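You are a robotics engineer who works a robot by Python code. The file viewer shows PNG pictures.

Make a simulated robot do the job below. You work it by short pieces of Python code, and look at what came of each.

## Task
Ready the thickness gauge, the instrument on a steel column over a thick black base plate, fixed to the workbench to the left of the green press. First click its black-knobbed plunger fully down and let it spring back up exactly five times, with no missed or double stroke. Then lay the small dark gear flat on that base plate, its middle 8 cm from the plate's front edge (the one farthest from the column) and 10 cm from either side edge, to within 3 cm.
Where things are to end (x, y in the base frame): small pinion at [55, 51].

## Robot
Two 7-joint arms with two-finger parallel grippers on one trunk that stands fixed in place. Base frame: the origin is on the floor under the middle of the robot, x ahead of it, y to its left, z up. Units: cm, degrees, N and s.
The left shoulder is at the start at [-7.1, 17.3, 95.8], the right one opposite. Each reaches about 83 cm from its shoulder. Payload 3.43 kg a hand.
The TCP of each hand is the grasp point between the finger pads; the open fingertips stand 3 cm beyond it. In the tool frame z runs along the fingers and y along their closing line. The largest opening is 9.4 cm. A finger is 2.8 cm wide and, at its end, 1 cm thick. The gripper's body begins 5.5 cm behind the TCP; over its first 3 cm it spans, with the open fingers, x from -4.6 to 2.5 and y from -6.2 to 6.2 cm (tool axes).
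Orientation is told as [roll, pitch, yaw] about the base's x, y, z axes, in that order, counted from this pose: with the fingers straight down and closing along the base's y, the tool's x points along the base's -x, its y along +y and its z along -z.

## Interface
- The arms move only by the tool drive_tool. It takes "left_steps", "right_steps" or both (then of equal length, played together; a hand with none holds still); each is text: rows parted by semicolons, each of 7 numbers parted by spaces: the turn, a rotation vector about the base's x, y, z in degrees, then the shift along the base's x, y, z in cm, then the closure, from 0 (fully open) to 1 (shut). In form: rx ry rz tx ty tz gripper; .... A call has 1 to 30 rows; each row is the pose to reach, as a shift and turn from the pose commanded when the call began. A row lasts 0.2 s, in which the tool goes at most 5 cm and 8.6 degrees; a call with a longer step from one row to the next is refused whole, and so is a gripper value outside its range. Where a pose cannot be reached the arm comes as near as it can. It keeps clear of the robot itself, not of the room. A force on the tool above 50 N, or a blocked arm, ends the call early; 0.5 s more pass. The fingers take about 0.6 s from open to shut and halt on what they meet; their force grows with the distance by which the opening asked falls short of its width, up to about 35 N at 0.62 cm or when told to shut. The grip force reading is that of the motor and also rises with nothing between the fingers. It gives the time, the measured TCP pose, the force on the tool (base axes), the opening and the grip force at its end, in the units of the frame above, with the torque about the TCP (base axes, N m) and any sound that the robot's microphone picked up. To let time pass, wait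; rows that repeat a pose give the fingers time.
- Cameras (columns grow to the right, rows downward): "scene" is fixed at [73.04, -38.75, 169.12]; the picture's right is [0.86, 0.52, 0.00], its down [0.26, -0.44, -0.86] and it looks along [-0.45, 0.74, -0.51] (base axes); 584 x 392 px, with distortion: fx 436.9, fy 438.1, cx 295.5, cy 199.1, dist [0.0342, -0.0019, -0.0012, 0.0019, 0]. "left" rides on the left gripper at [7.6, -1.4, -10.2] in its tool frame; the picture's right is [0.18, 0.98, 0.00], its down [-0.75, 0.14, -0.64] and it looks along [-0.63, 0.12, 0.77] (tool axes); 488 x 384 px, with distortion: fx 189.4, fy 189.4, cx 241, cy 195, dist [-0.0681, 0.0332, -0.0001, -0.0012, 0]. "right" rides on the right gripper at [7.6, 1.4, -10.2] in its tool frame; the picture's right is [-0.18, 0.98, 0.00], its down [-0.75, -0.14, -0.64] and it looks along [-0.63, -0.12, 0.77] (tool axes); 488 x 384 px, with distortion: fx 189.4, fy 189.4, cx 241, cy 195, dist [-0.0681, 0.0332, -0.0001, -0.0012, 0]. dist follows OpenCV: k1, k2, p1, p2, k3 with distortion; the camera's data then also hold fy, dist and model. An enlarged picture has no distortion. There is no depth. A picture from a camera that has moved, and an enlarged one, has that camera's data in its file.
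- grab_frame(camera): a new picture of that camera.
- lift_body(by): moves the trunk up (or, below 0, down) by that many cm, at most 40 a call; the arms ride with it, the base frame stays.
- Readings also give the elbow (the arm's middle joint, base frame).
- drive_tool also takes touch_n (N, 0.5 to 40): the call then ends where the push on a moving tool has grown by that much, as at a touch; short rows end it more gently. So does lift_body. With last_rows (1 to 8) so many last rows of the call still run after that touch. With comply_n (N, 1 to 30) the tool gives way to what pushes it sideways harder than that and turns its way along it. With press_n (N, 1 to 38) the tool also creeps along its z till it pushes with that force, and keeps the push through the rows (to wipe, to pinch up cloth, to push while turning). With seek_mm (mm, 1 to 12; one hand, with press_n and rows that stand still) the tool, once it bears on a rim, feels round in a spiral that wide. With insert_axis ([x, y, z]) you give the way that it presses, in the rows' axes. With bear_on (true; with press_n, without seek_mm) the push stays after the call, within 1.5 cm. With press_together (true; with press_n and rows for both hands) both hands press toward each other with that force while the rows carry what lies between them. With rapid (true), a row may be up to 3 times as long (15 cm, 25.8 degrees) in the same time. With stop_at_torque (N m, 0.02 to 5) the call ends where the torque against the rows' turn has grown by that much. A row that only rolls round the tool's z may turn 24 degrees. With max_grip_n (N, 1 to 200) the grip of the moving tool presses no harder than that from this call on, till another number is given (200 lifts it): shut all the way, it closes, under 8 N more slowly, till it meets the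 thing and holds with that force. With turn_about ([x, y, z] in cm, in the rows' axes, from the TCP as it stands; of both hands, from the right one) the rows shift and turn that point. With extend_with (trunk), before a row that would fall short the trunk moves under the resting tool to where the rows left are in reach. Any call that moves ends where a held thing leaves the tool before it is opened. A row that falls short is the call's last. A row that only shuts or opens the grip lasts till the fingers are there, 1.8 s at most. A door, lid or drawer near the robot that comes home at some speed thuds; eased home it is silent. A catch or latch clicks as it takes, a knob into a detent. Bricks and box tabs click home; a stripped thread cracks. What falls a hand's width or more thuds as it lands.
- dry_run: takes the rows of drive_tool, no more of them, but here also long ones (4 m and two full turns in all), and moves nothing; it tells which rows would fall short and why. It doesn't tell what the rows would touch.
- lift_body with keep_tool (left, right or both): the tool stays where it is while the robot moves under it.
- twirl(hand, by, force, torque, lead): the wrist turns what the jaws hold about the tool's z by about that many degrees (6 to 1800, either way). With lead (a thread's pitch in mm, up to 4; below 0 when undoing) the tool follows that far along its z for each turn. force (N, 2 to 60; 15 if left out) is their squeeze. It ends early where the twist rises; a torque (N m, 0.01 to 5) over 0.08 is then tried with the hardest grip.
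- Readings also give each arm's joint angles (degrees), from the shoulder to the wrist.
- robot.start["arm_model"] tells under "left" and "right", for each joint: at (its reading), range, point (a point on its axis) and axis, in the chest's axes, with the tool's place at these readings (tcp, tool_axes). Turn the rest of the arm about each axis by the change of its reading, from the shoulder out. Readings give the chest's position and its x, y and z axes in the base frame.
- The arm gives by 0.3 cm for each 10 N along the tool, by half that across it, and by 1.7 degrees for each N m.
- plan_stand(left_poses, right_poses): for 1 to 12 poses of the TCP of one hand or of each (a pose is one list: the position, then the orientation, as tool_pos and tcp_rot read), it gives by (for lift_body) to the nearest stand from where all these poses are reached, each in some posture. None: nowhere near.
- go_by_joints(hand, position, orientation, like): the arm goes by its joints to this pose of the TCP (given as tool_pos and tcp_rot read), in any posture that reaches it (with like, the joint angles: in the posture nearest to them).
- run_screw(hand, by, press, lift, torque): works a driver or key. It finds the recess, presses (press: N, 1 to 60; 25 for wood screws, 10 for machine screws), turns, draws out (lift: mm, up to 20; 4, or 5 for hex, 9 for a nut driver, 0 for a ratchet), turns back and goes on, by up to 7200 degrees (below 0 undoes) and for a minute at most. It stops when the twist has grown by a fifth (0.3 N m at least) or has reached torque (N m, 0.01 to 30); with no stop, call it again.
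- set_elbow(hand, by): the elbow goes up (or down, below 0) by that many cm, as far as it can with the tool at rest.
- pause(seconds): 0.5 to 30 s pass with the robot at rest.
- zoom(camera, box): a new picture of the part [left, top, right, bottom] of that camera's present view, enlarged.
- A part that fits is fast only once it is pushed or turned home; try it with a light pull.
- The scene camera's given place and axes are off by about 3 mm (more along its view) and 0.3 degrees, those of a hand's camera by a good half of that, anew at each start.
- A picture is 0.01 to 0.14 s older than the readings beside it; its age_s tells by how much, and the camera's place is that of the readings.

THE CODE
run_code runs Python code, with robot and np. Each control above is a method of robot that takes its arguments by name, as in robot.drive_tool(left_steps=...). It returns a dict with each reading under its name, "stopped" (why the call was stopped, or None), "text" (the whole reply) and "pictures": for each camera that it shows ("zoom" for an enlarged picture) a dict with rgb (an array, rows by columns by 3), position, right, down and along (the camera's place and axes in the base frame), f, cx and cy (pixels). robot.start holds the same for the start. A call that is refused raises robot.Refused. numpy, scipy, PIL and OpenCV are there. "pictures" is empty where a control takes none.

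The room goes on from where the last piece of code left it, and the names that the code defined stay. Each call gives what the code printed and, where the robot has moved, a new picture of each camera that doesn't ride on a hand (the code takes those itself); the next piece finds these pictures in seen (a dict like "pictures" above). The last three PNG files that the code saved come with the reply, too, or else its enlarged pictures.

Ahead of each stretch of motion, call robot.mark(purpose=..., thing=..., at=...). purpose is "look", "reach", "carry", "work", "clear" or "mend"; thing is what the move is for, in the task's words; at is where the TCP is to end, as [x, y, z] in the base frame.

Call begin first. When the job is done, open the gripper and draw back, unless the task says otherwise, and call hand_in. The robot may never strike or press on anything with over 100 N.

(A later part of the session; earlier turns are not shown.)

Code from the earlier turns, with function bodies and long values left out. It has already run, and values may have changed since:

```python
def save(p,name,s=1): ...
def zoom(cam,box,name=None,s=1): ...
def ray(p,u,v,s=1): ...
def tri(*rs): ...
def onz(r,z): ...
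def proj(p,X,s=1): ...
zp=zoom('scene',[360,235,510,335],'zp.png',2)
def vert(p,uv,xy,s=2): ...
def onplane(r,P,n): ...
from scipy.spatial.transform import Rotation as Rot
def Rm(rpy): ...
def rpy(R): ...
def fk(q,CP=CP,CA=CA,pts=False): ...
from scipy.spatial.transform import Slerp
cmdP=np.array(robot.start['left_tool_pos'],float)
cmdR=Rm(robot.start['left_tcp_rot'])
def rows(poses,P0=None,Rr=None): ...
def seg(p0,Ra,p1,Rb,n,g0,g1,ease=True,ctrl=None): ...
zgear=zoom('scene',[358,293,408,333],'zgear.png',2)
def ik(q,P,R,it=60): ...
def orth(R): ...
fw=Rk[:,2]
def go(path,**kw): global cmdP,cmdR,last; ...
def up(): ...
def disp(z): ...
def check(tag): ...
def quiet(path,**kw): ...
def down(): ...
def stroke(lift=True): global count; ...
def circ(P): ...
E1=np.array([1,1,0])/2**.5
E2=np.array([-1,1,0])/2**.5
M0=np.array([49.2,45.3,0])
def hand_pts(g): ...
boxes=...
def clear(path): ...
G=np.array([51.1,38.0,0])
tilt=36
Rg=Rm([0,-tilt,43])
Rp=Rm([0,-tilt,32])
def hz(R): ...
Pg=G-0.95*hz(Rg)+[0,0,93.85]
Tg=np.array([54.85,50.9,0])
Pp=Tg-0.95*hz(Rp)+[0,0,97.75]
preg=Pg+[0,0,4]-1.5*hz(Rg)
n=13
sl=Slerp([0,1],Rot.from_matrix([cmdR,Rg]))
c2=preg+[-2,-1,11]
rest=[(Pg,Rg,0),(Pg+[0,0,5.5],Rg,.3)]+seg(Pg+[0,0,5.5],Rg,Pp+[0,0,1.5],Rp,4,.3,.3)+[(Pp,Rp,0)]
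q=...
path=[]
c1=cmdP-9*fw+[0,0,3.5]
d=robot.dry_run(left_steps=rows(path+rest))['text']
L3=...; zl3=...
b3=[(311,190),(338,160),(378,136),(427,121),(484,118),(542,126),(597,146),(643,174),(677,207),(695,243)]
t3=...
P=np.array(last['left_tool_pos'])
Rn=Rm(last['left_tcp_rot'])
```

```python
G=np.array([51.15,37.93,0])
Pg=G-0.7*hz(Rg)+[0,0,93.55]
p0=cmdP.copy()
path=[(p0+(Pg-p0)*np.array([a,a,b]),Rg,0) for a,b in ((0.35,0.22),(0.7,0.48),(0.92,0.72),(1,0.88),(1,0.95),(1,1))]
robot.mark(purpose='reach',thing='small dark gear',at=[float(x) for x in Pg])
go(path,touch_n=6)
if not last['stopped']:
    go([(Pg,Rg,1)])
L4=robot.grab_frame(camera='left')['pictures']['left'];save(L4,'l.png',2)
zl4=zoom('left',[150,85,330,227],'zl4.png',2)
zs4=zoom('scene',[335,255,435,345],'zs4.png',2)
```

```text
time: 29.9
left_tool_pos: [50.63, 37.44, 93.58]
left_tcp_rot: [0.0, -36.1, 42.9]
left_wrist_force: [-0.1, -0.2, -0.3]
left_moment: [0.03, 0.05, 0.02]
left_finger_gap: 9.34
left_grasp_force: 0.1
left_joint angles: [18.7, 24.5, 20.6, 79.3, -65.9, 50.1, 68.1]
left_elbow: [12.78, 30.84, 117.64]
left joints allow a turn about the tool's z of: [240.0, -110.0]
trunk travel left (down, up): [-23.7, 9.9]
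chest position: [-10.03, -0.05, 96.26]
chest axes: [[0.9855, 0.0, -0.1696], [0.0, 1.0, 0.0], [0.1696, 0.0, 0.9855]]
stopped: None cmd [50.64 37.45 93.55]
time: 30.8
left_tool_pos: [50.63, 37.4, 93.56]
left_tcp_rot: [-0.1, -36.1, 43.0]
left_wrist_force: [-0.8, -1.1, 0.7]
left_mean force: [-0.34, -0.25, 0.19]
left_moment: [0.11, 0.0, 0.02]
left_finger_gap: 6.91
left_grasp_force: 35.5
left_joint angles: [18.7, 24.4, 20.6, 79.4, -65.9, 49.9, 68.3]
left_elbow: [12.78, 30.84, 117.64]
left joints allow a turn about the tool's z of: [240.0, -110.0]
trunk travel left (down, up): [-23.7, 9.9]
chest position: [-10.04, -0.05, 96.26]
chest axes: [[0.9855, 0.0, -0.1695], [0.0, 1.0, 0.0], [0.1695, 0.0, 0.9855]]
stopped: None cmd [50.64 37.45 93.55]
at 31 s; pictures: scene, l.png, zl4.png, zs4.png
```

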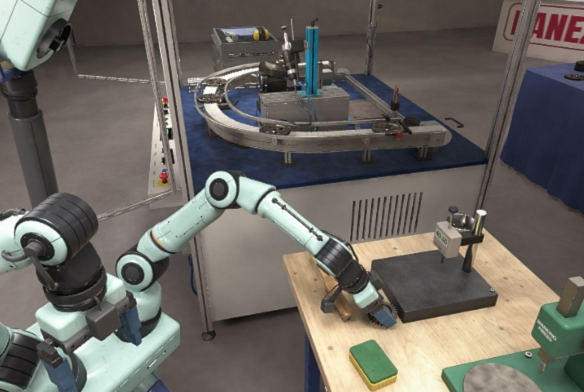

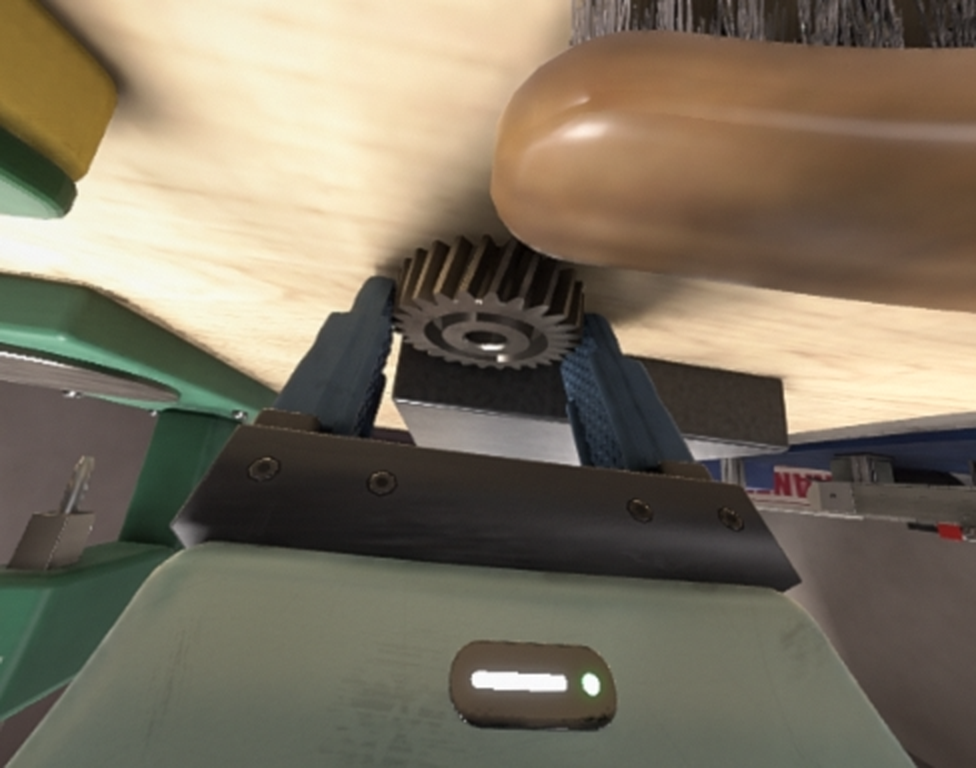

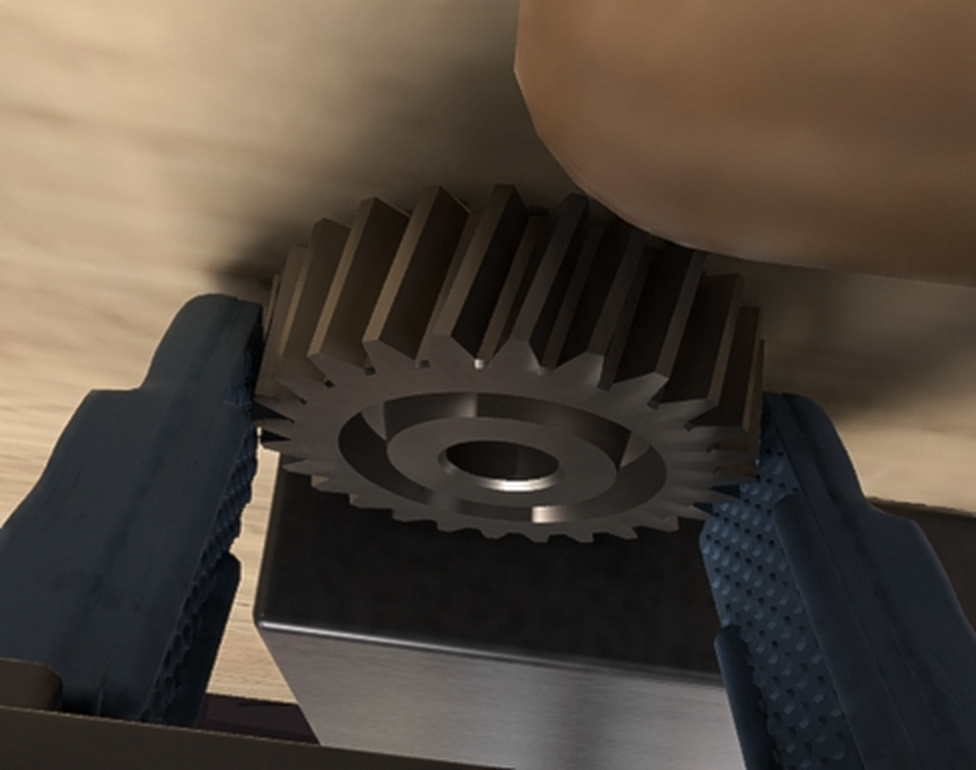

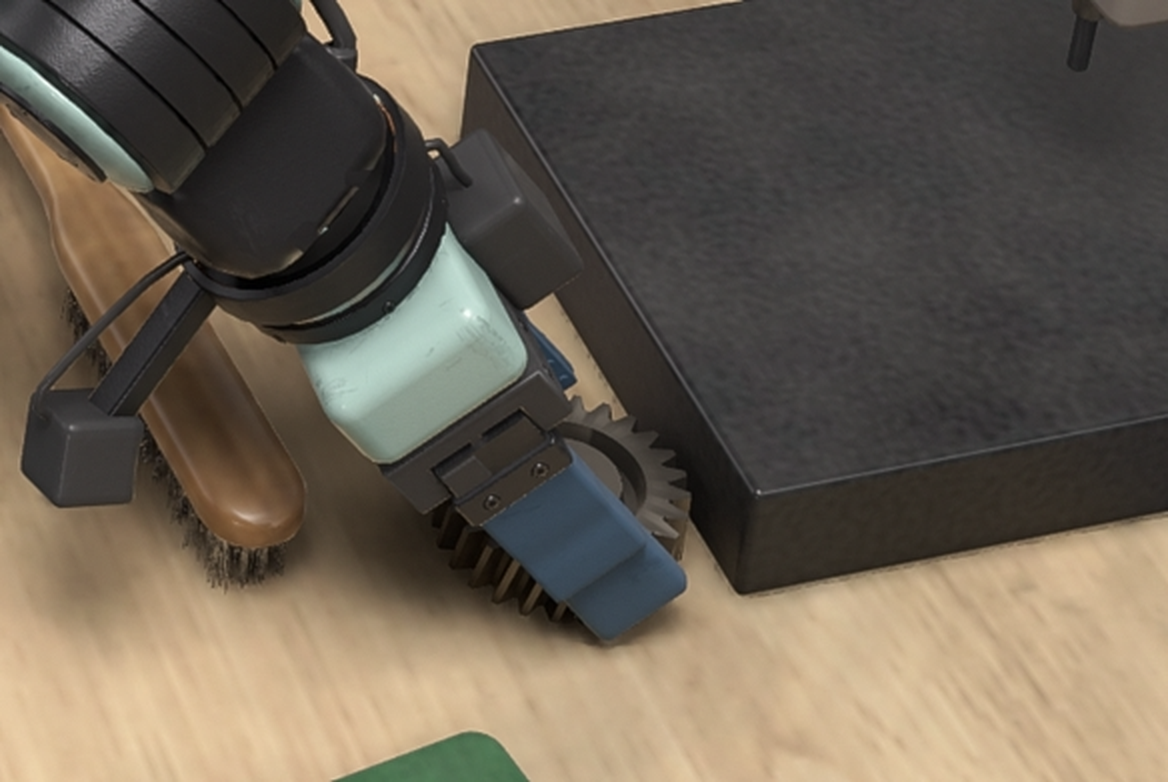

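```python
Tg=np.array([54.85,51.05,0]);Pp=Tg-0.7*hz(Rp)+[0,0,97.55]
slp=Slerp([0,1],Rot.from_matrix([Rg,Rp]))
path=[(Pg-b*E1+[0,0,dz],Rg,1) for b,dz in ((0.1,0.6),(0.35,1.9),(0.5,3.5),(0.5,4.9))]
A=Pg-0.5*E1
for s,z in ((0.05,99.3),(0.2,99.6),(0.42,99.6),(0.65,99.4),(0.84,99.1),(0.96,98.7),(1,98.35)):
    p=A*(1-s)+Pp*s;p[2]=z;path.append((p,slp(s).as_matrix(),1))
print({k:min(v) for k,v in clear([(p,R,0.26) for p,R,g in path]).items()})
d=robot.dry_run(left_steps=rows(path+[(Pp,Rp,1)]))['text'];print(d)
if d=='every row is in reach':
    robot.mark(purpose='carry',thing='small dark gear',at=[float(x) for x in Pp])
    go(path)
    L5=robot.grab_frame(camera='left')['pictures']['left'];save(L5,'l.png',2)
    zl5=zoom('left',[150,85,330,227],'zl5.png',2)
    zs5=zoom('scene',[360,196,510,326],'zs5.png',2)
```

```text
{'plate': 0.8, 'head': 2.9, 'plunger': 3.0, 'brush': 2.5, 'table': 0.6}
every row is in reach
time: 33.5
left_tool_pos: [54.16, 50.78, 98.26]
left_tcp_rot: [-0.4, -36.1, 32.4]
left_wrist_force: [-0.7, -0.2, -4.0]
left_moment: [0.0, 0.04, -0.01]
left_finger_gap: 6.91
left_grasp_force: 35.0
left_joint angles: [29.4, 37.4, 27.8, 39.6, -45.8, 56.9, 19.9]
left_elbow: [16.11, 34.38, 110.94]
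left joints allow a turn about the tool's z of: [190.0, -160.0]
trunk travel left (down, up): [-23.7, 9.9]
chest position: [-10.01, -0.03, 96.26]
chest axes: [[0.9855, 0.0, -0.1699], [0.0, 1.0, -0.0003], [0.1699, 0.0003, 0.9855]]
stopped: None cmd [54.26 50.68 98.35]
at 33 s; pictures: scene, l.png, zl5.png, zs5.png
```

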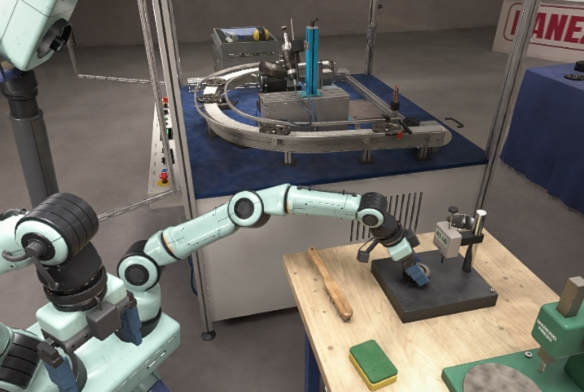

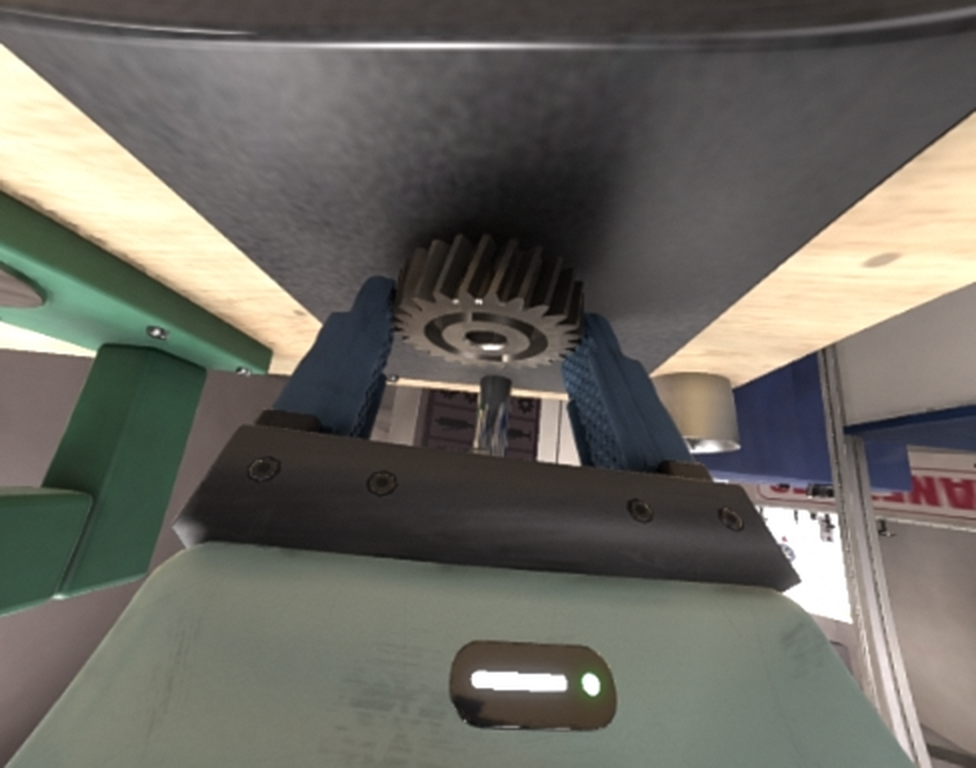

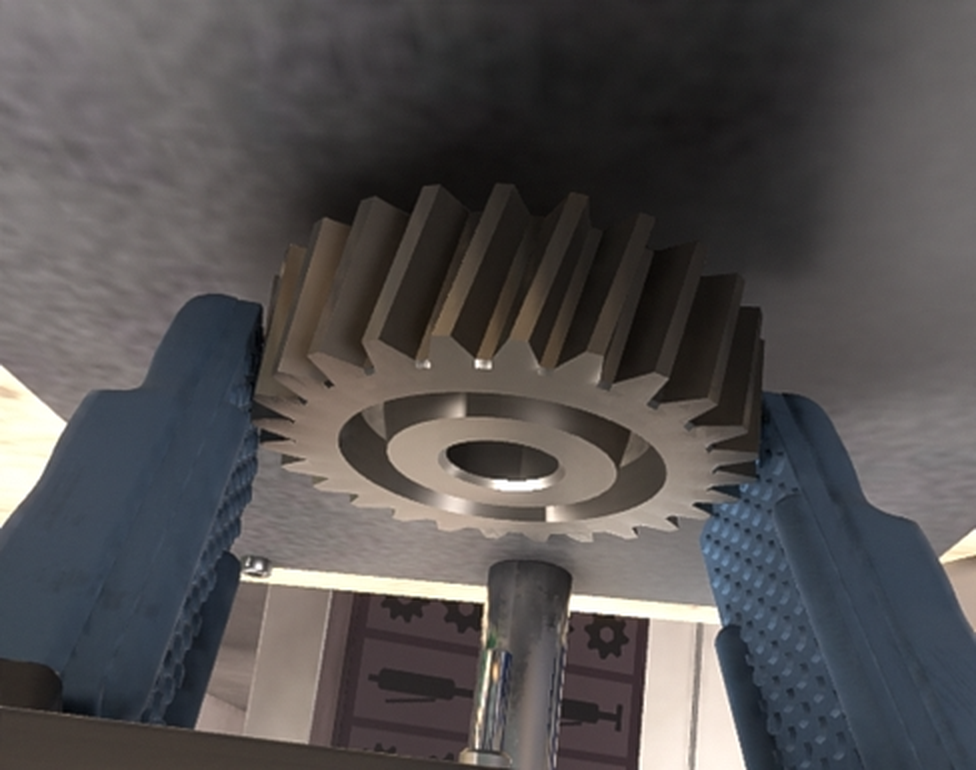

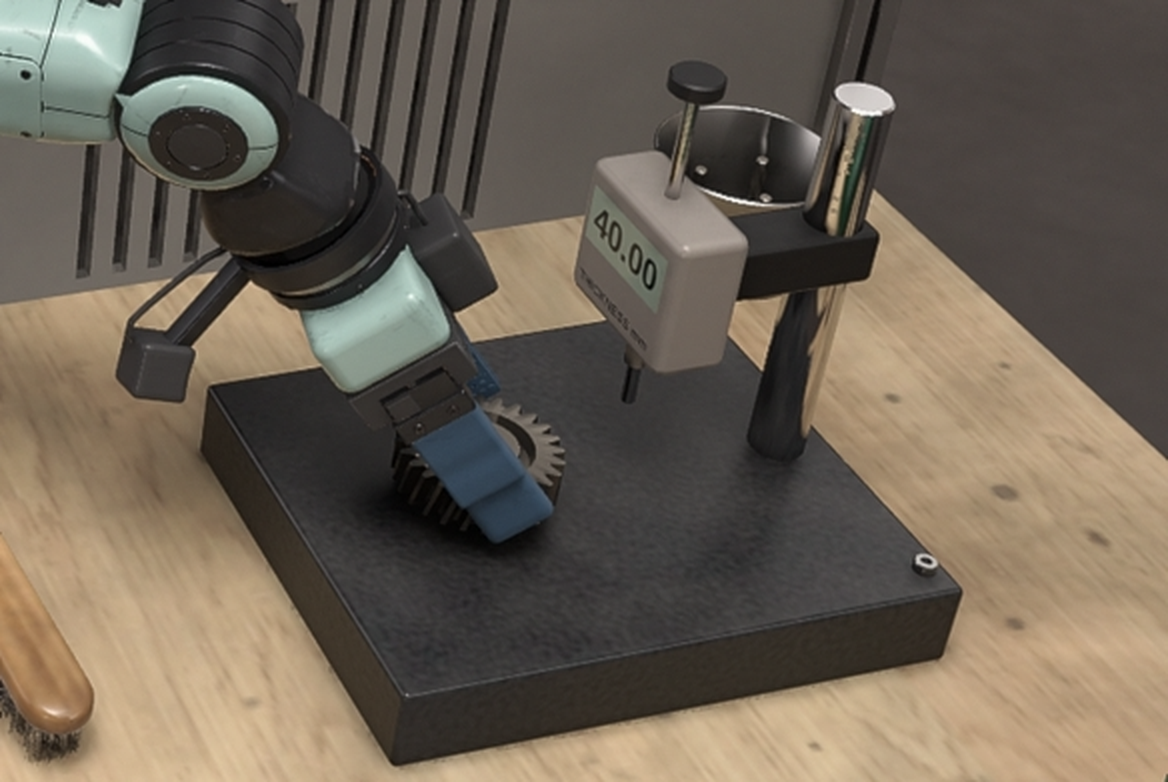

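```python
robot.mark(purpose='carry',thing='small dark gear',at=[float(x) for x in Pp])
go([(np.array([Pp[0],Pp[1],z]),Rp,1) for z in (98.05,97.8,97.65,97.55,97.45,97.35)],touch_n=5)
```

```text
time: 34.9
left_tool_pos: [54.25, 50.74, 97.43]
left_tcp_rot: [-0.1, -36.2, 32.0]
left_wrist_force: [1.0, 1.1, -0.6]
left_moment: [-0.02, 0.1, 0.01]
left_finger_gap: 6.91
left_grasp_force: 35.5
left_joint angles: [29.9, 37.5, 27.7, 40.8, -45.8, 55.5, 19.9]
left_elbow: [15.63, 34.46, 111.12]
left joints allow a turn about the tool's z of: [190.0, -160.0]
trunk travel left (down, up): [-23.7, 9.9]
chest position: [-10.03, -0.05, 96.26]
chest axes: [[0.9855, 0.0, -0.1696], [0.0, 1.0, 0.0], [0.1696, 0.0, 0.9855]]
stopped: None cmd [54.26 50.68 97.35]
at 35 s; pictures: scene
```

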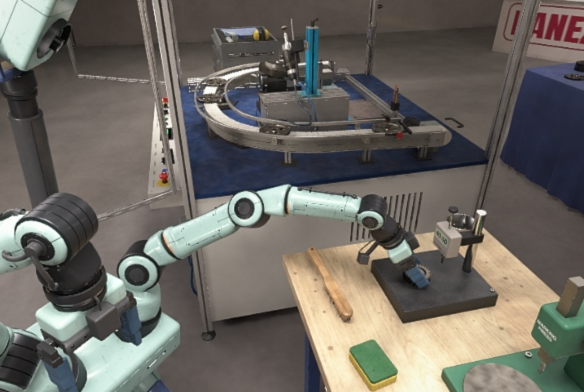

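```python
p0=cmdP.copy();end=p0-14*hz(Rp)+[0,0,13]
path=[(p0,Rp,0)]+[(p0+(end-p0)*np.array([a,a,b]),Rp,0) for a,b in ((0.04,0.08),(0.17,0.25),(0.38,0.47),(0.62,0.69),(0.85,0.88),(1,1))]
print({k:min(v) for k,v in clear(path[1:]).items()})
d=robot.dry_run(left_steps=rows(path))['text'];print(d)
if d=='every row is in reach':
    robot.mark(purpose='clear',thing='small dark gear',at=[float(x) for x in end])
    go(path)
    L6=robot.grab_frame(camera='left')['pictures']['left'];save(L6,'l.png',2)
    zs6=zoom('scene',[360,196,510,326],'zs6.png',2)
```

```text
{'plate': 0.8, 'head': 3.2, 'plunger': 4.0, 'brush': 7.3, 'table': 4.8}
every row is in reach
time: 37.1
left_tool_pos: [42.53, 43.38, 110.35]
left_tcp_rot: [-0.1, -36.2, 31.9]
left_wrist_force: [-0.1, -0.4, -0.1]
left_moment: [0.01, -0.03, -0.02]
left_finger_gap: 9.38
left_grasp_force: 0.1
left_joint angles: [35.9, 4.1, 28.7, 74.2, -34.7, 55.7, 25.2]
left_elbow: [3.05, 30.12, 123.8]
left joints allow a turn about the tool's z of: [200.0, -140.0]
trunk travel left (down, up): [-23.7, 9.9]
chest position: [-10.03, -0.04, 96.26]
chest axes: [[0.9855, 0.0, -0.1697], [0.0, 1.0, -0.0001], [0.1697, 0.0001, 0.9855]]
stopped: None cmd [ 42.38  43.26 110.35]
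at 37 s; pictures: scene, l.png, zs6.png
```

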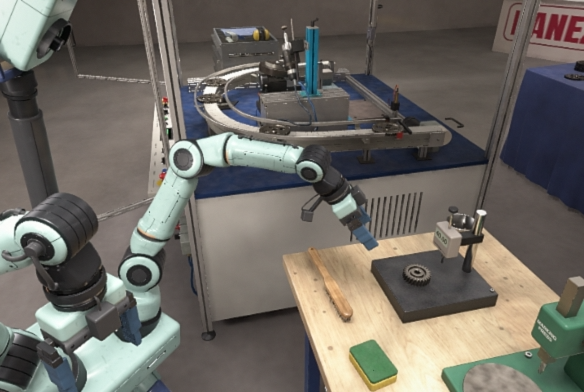

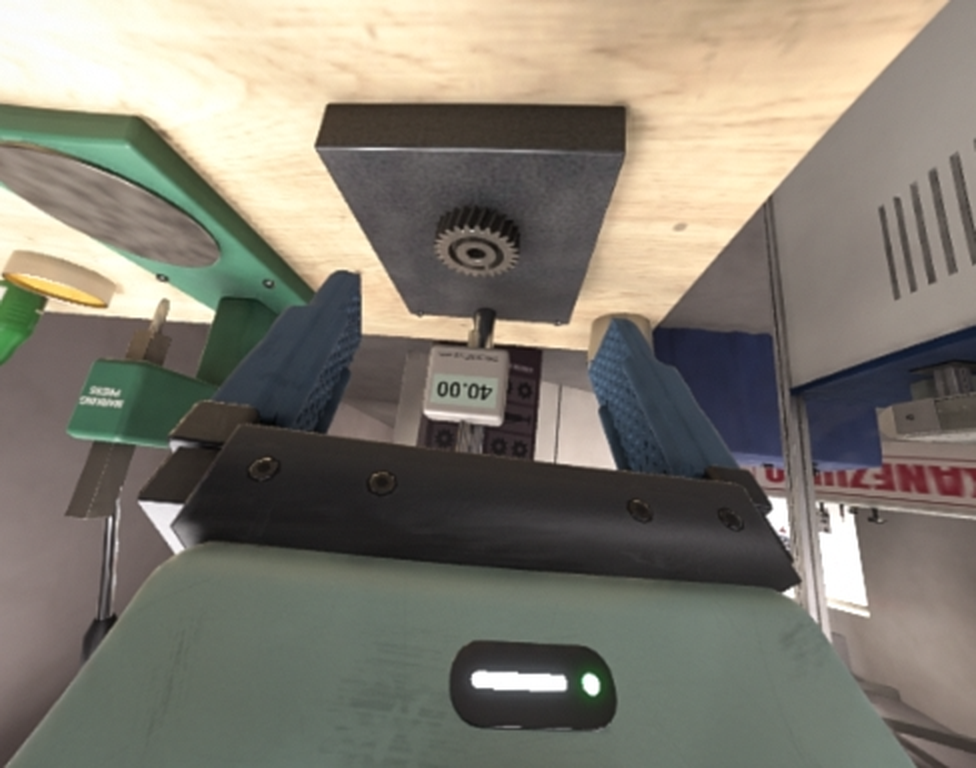

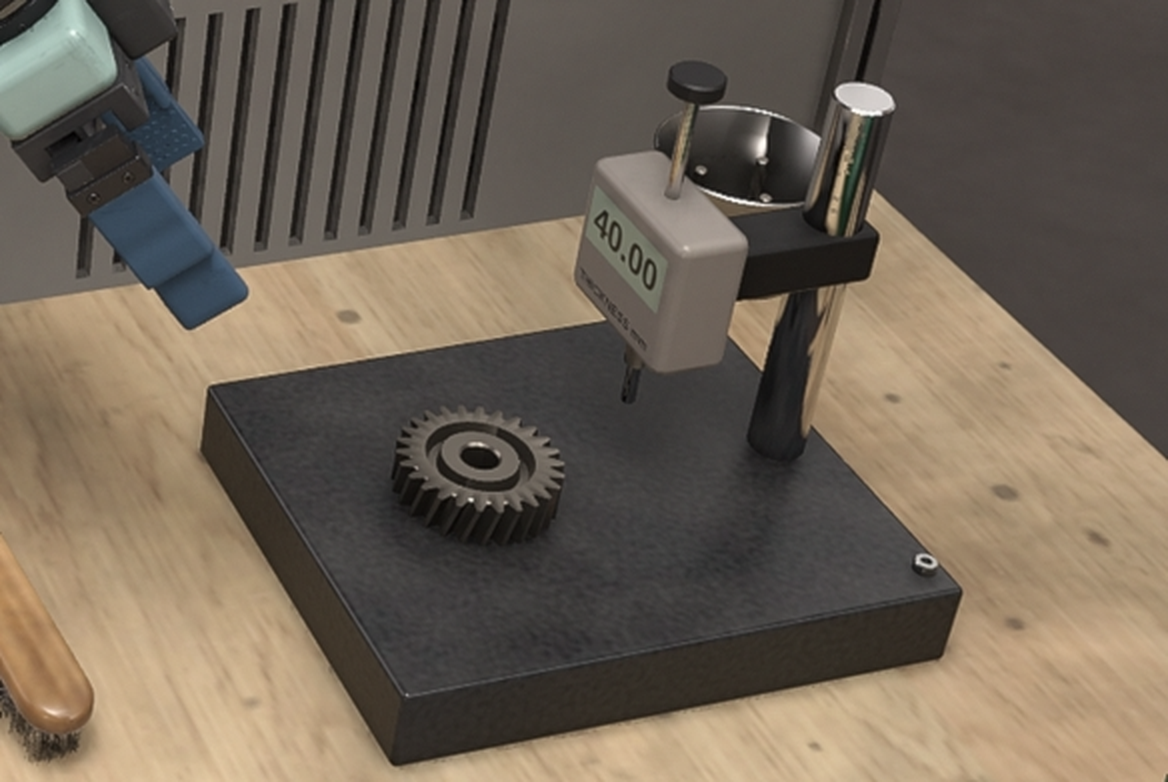

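```python
g=tri(ray(zs6,481,456,2),ray(L6,477,253,2));a=tri(ray(zs6,404,696,2),ray(L6,316,148,2));b=tri(ray(zs6,209,386,2),ray(L6,626,153,2))
print(g,a,b)
u=(b[0]-a[0])[:2];W=np.linalg.norm(u);u/=W;v=np.array([u[1],-u[0]]);dd=(g[0]-a[0])[:2]
print('front',dd@v,'sides',dd@u,W-dd@u)
```

```text
(array([54.69, 51.06, 96.32]), [0.09, 0.09]) (array([56.12, 38.22, 94.34]), [0.02, 0.02]) (array([42.26, 51.99, 94.35]), [0.01, 0.01])
front 8.100913194618087 sides 10.064079958608371 9.473384052874799
at 37 s; pictures: none, as the robot has not moved
```

Request:
hand_in()

```text
Handed in.
```

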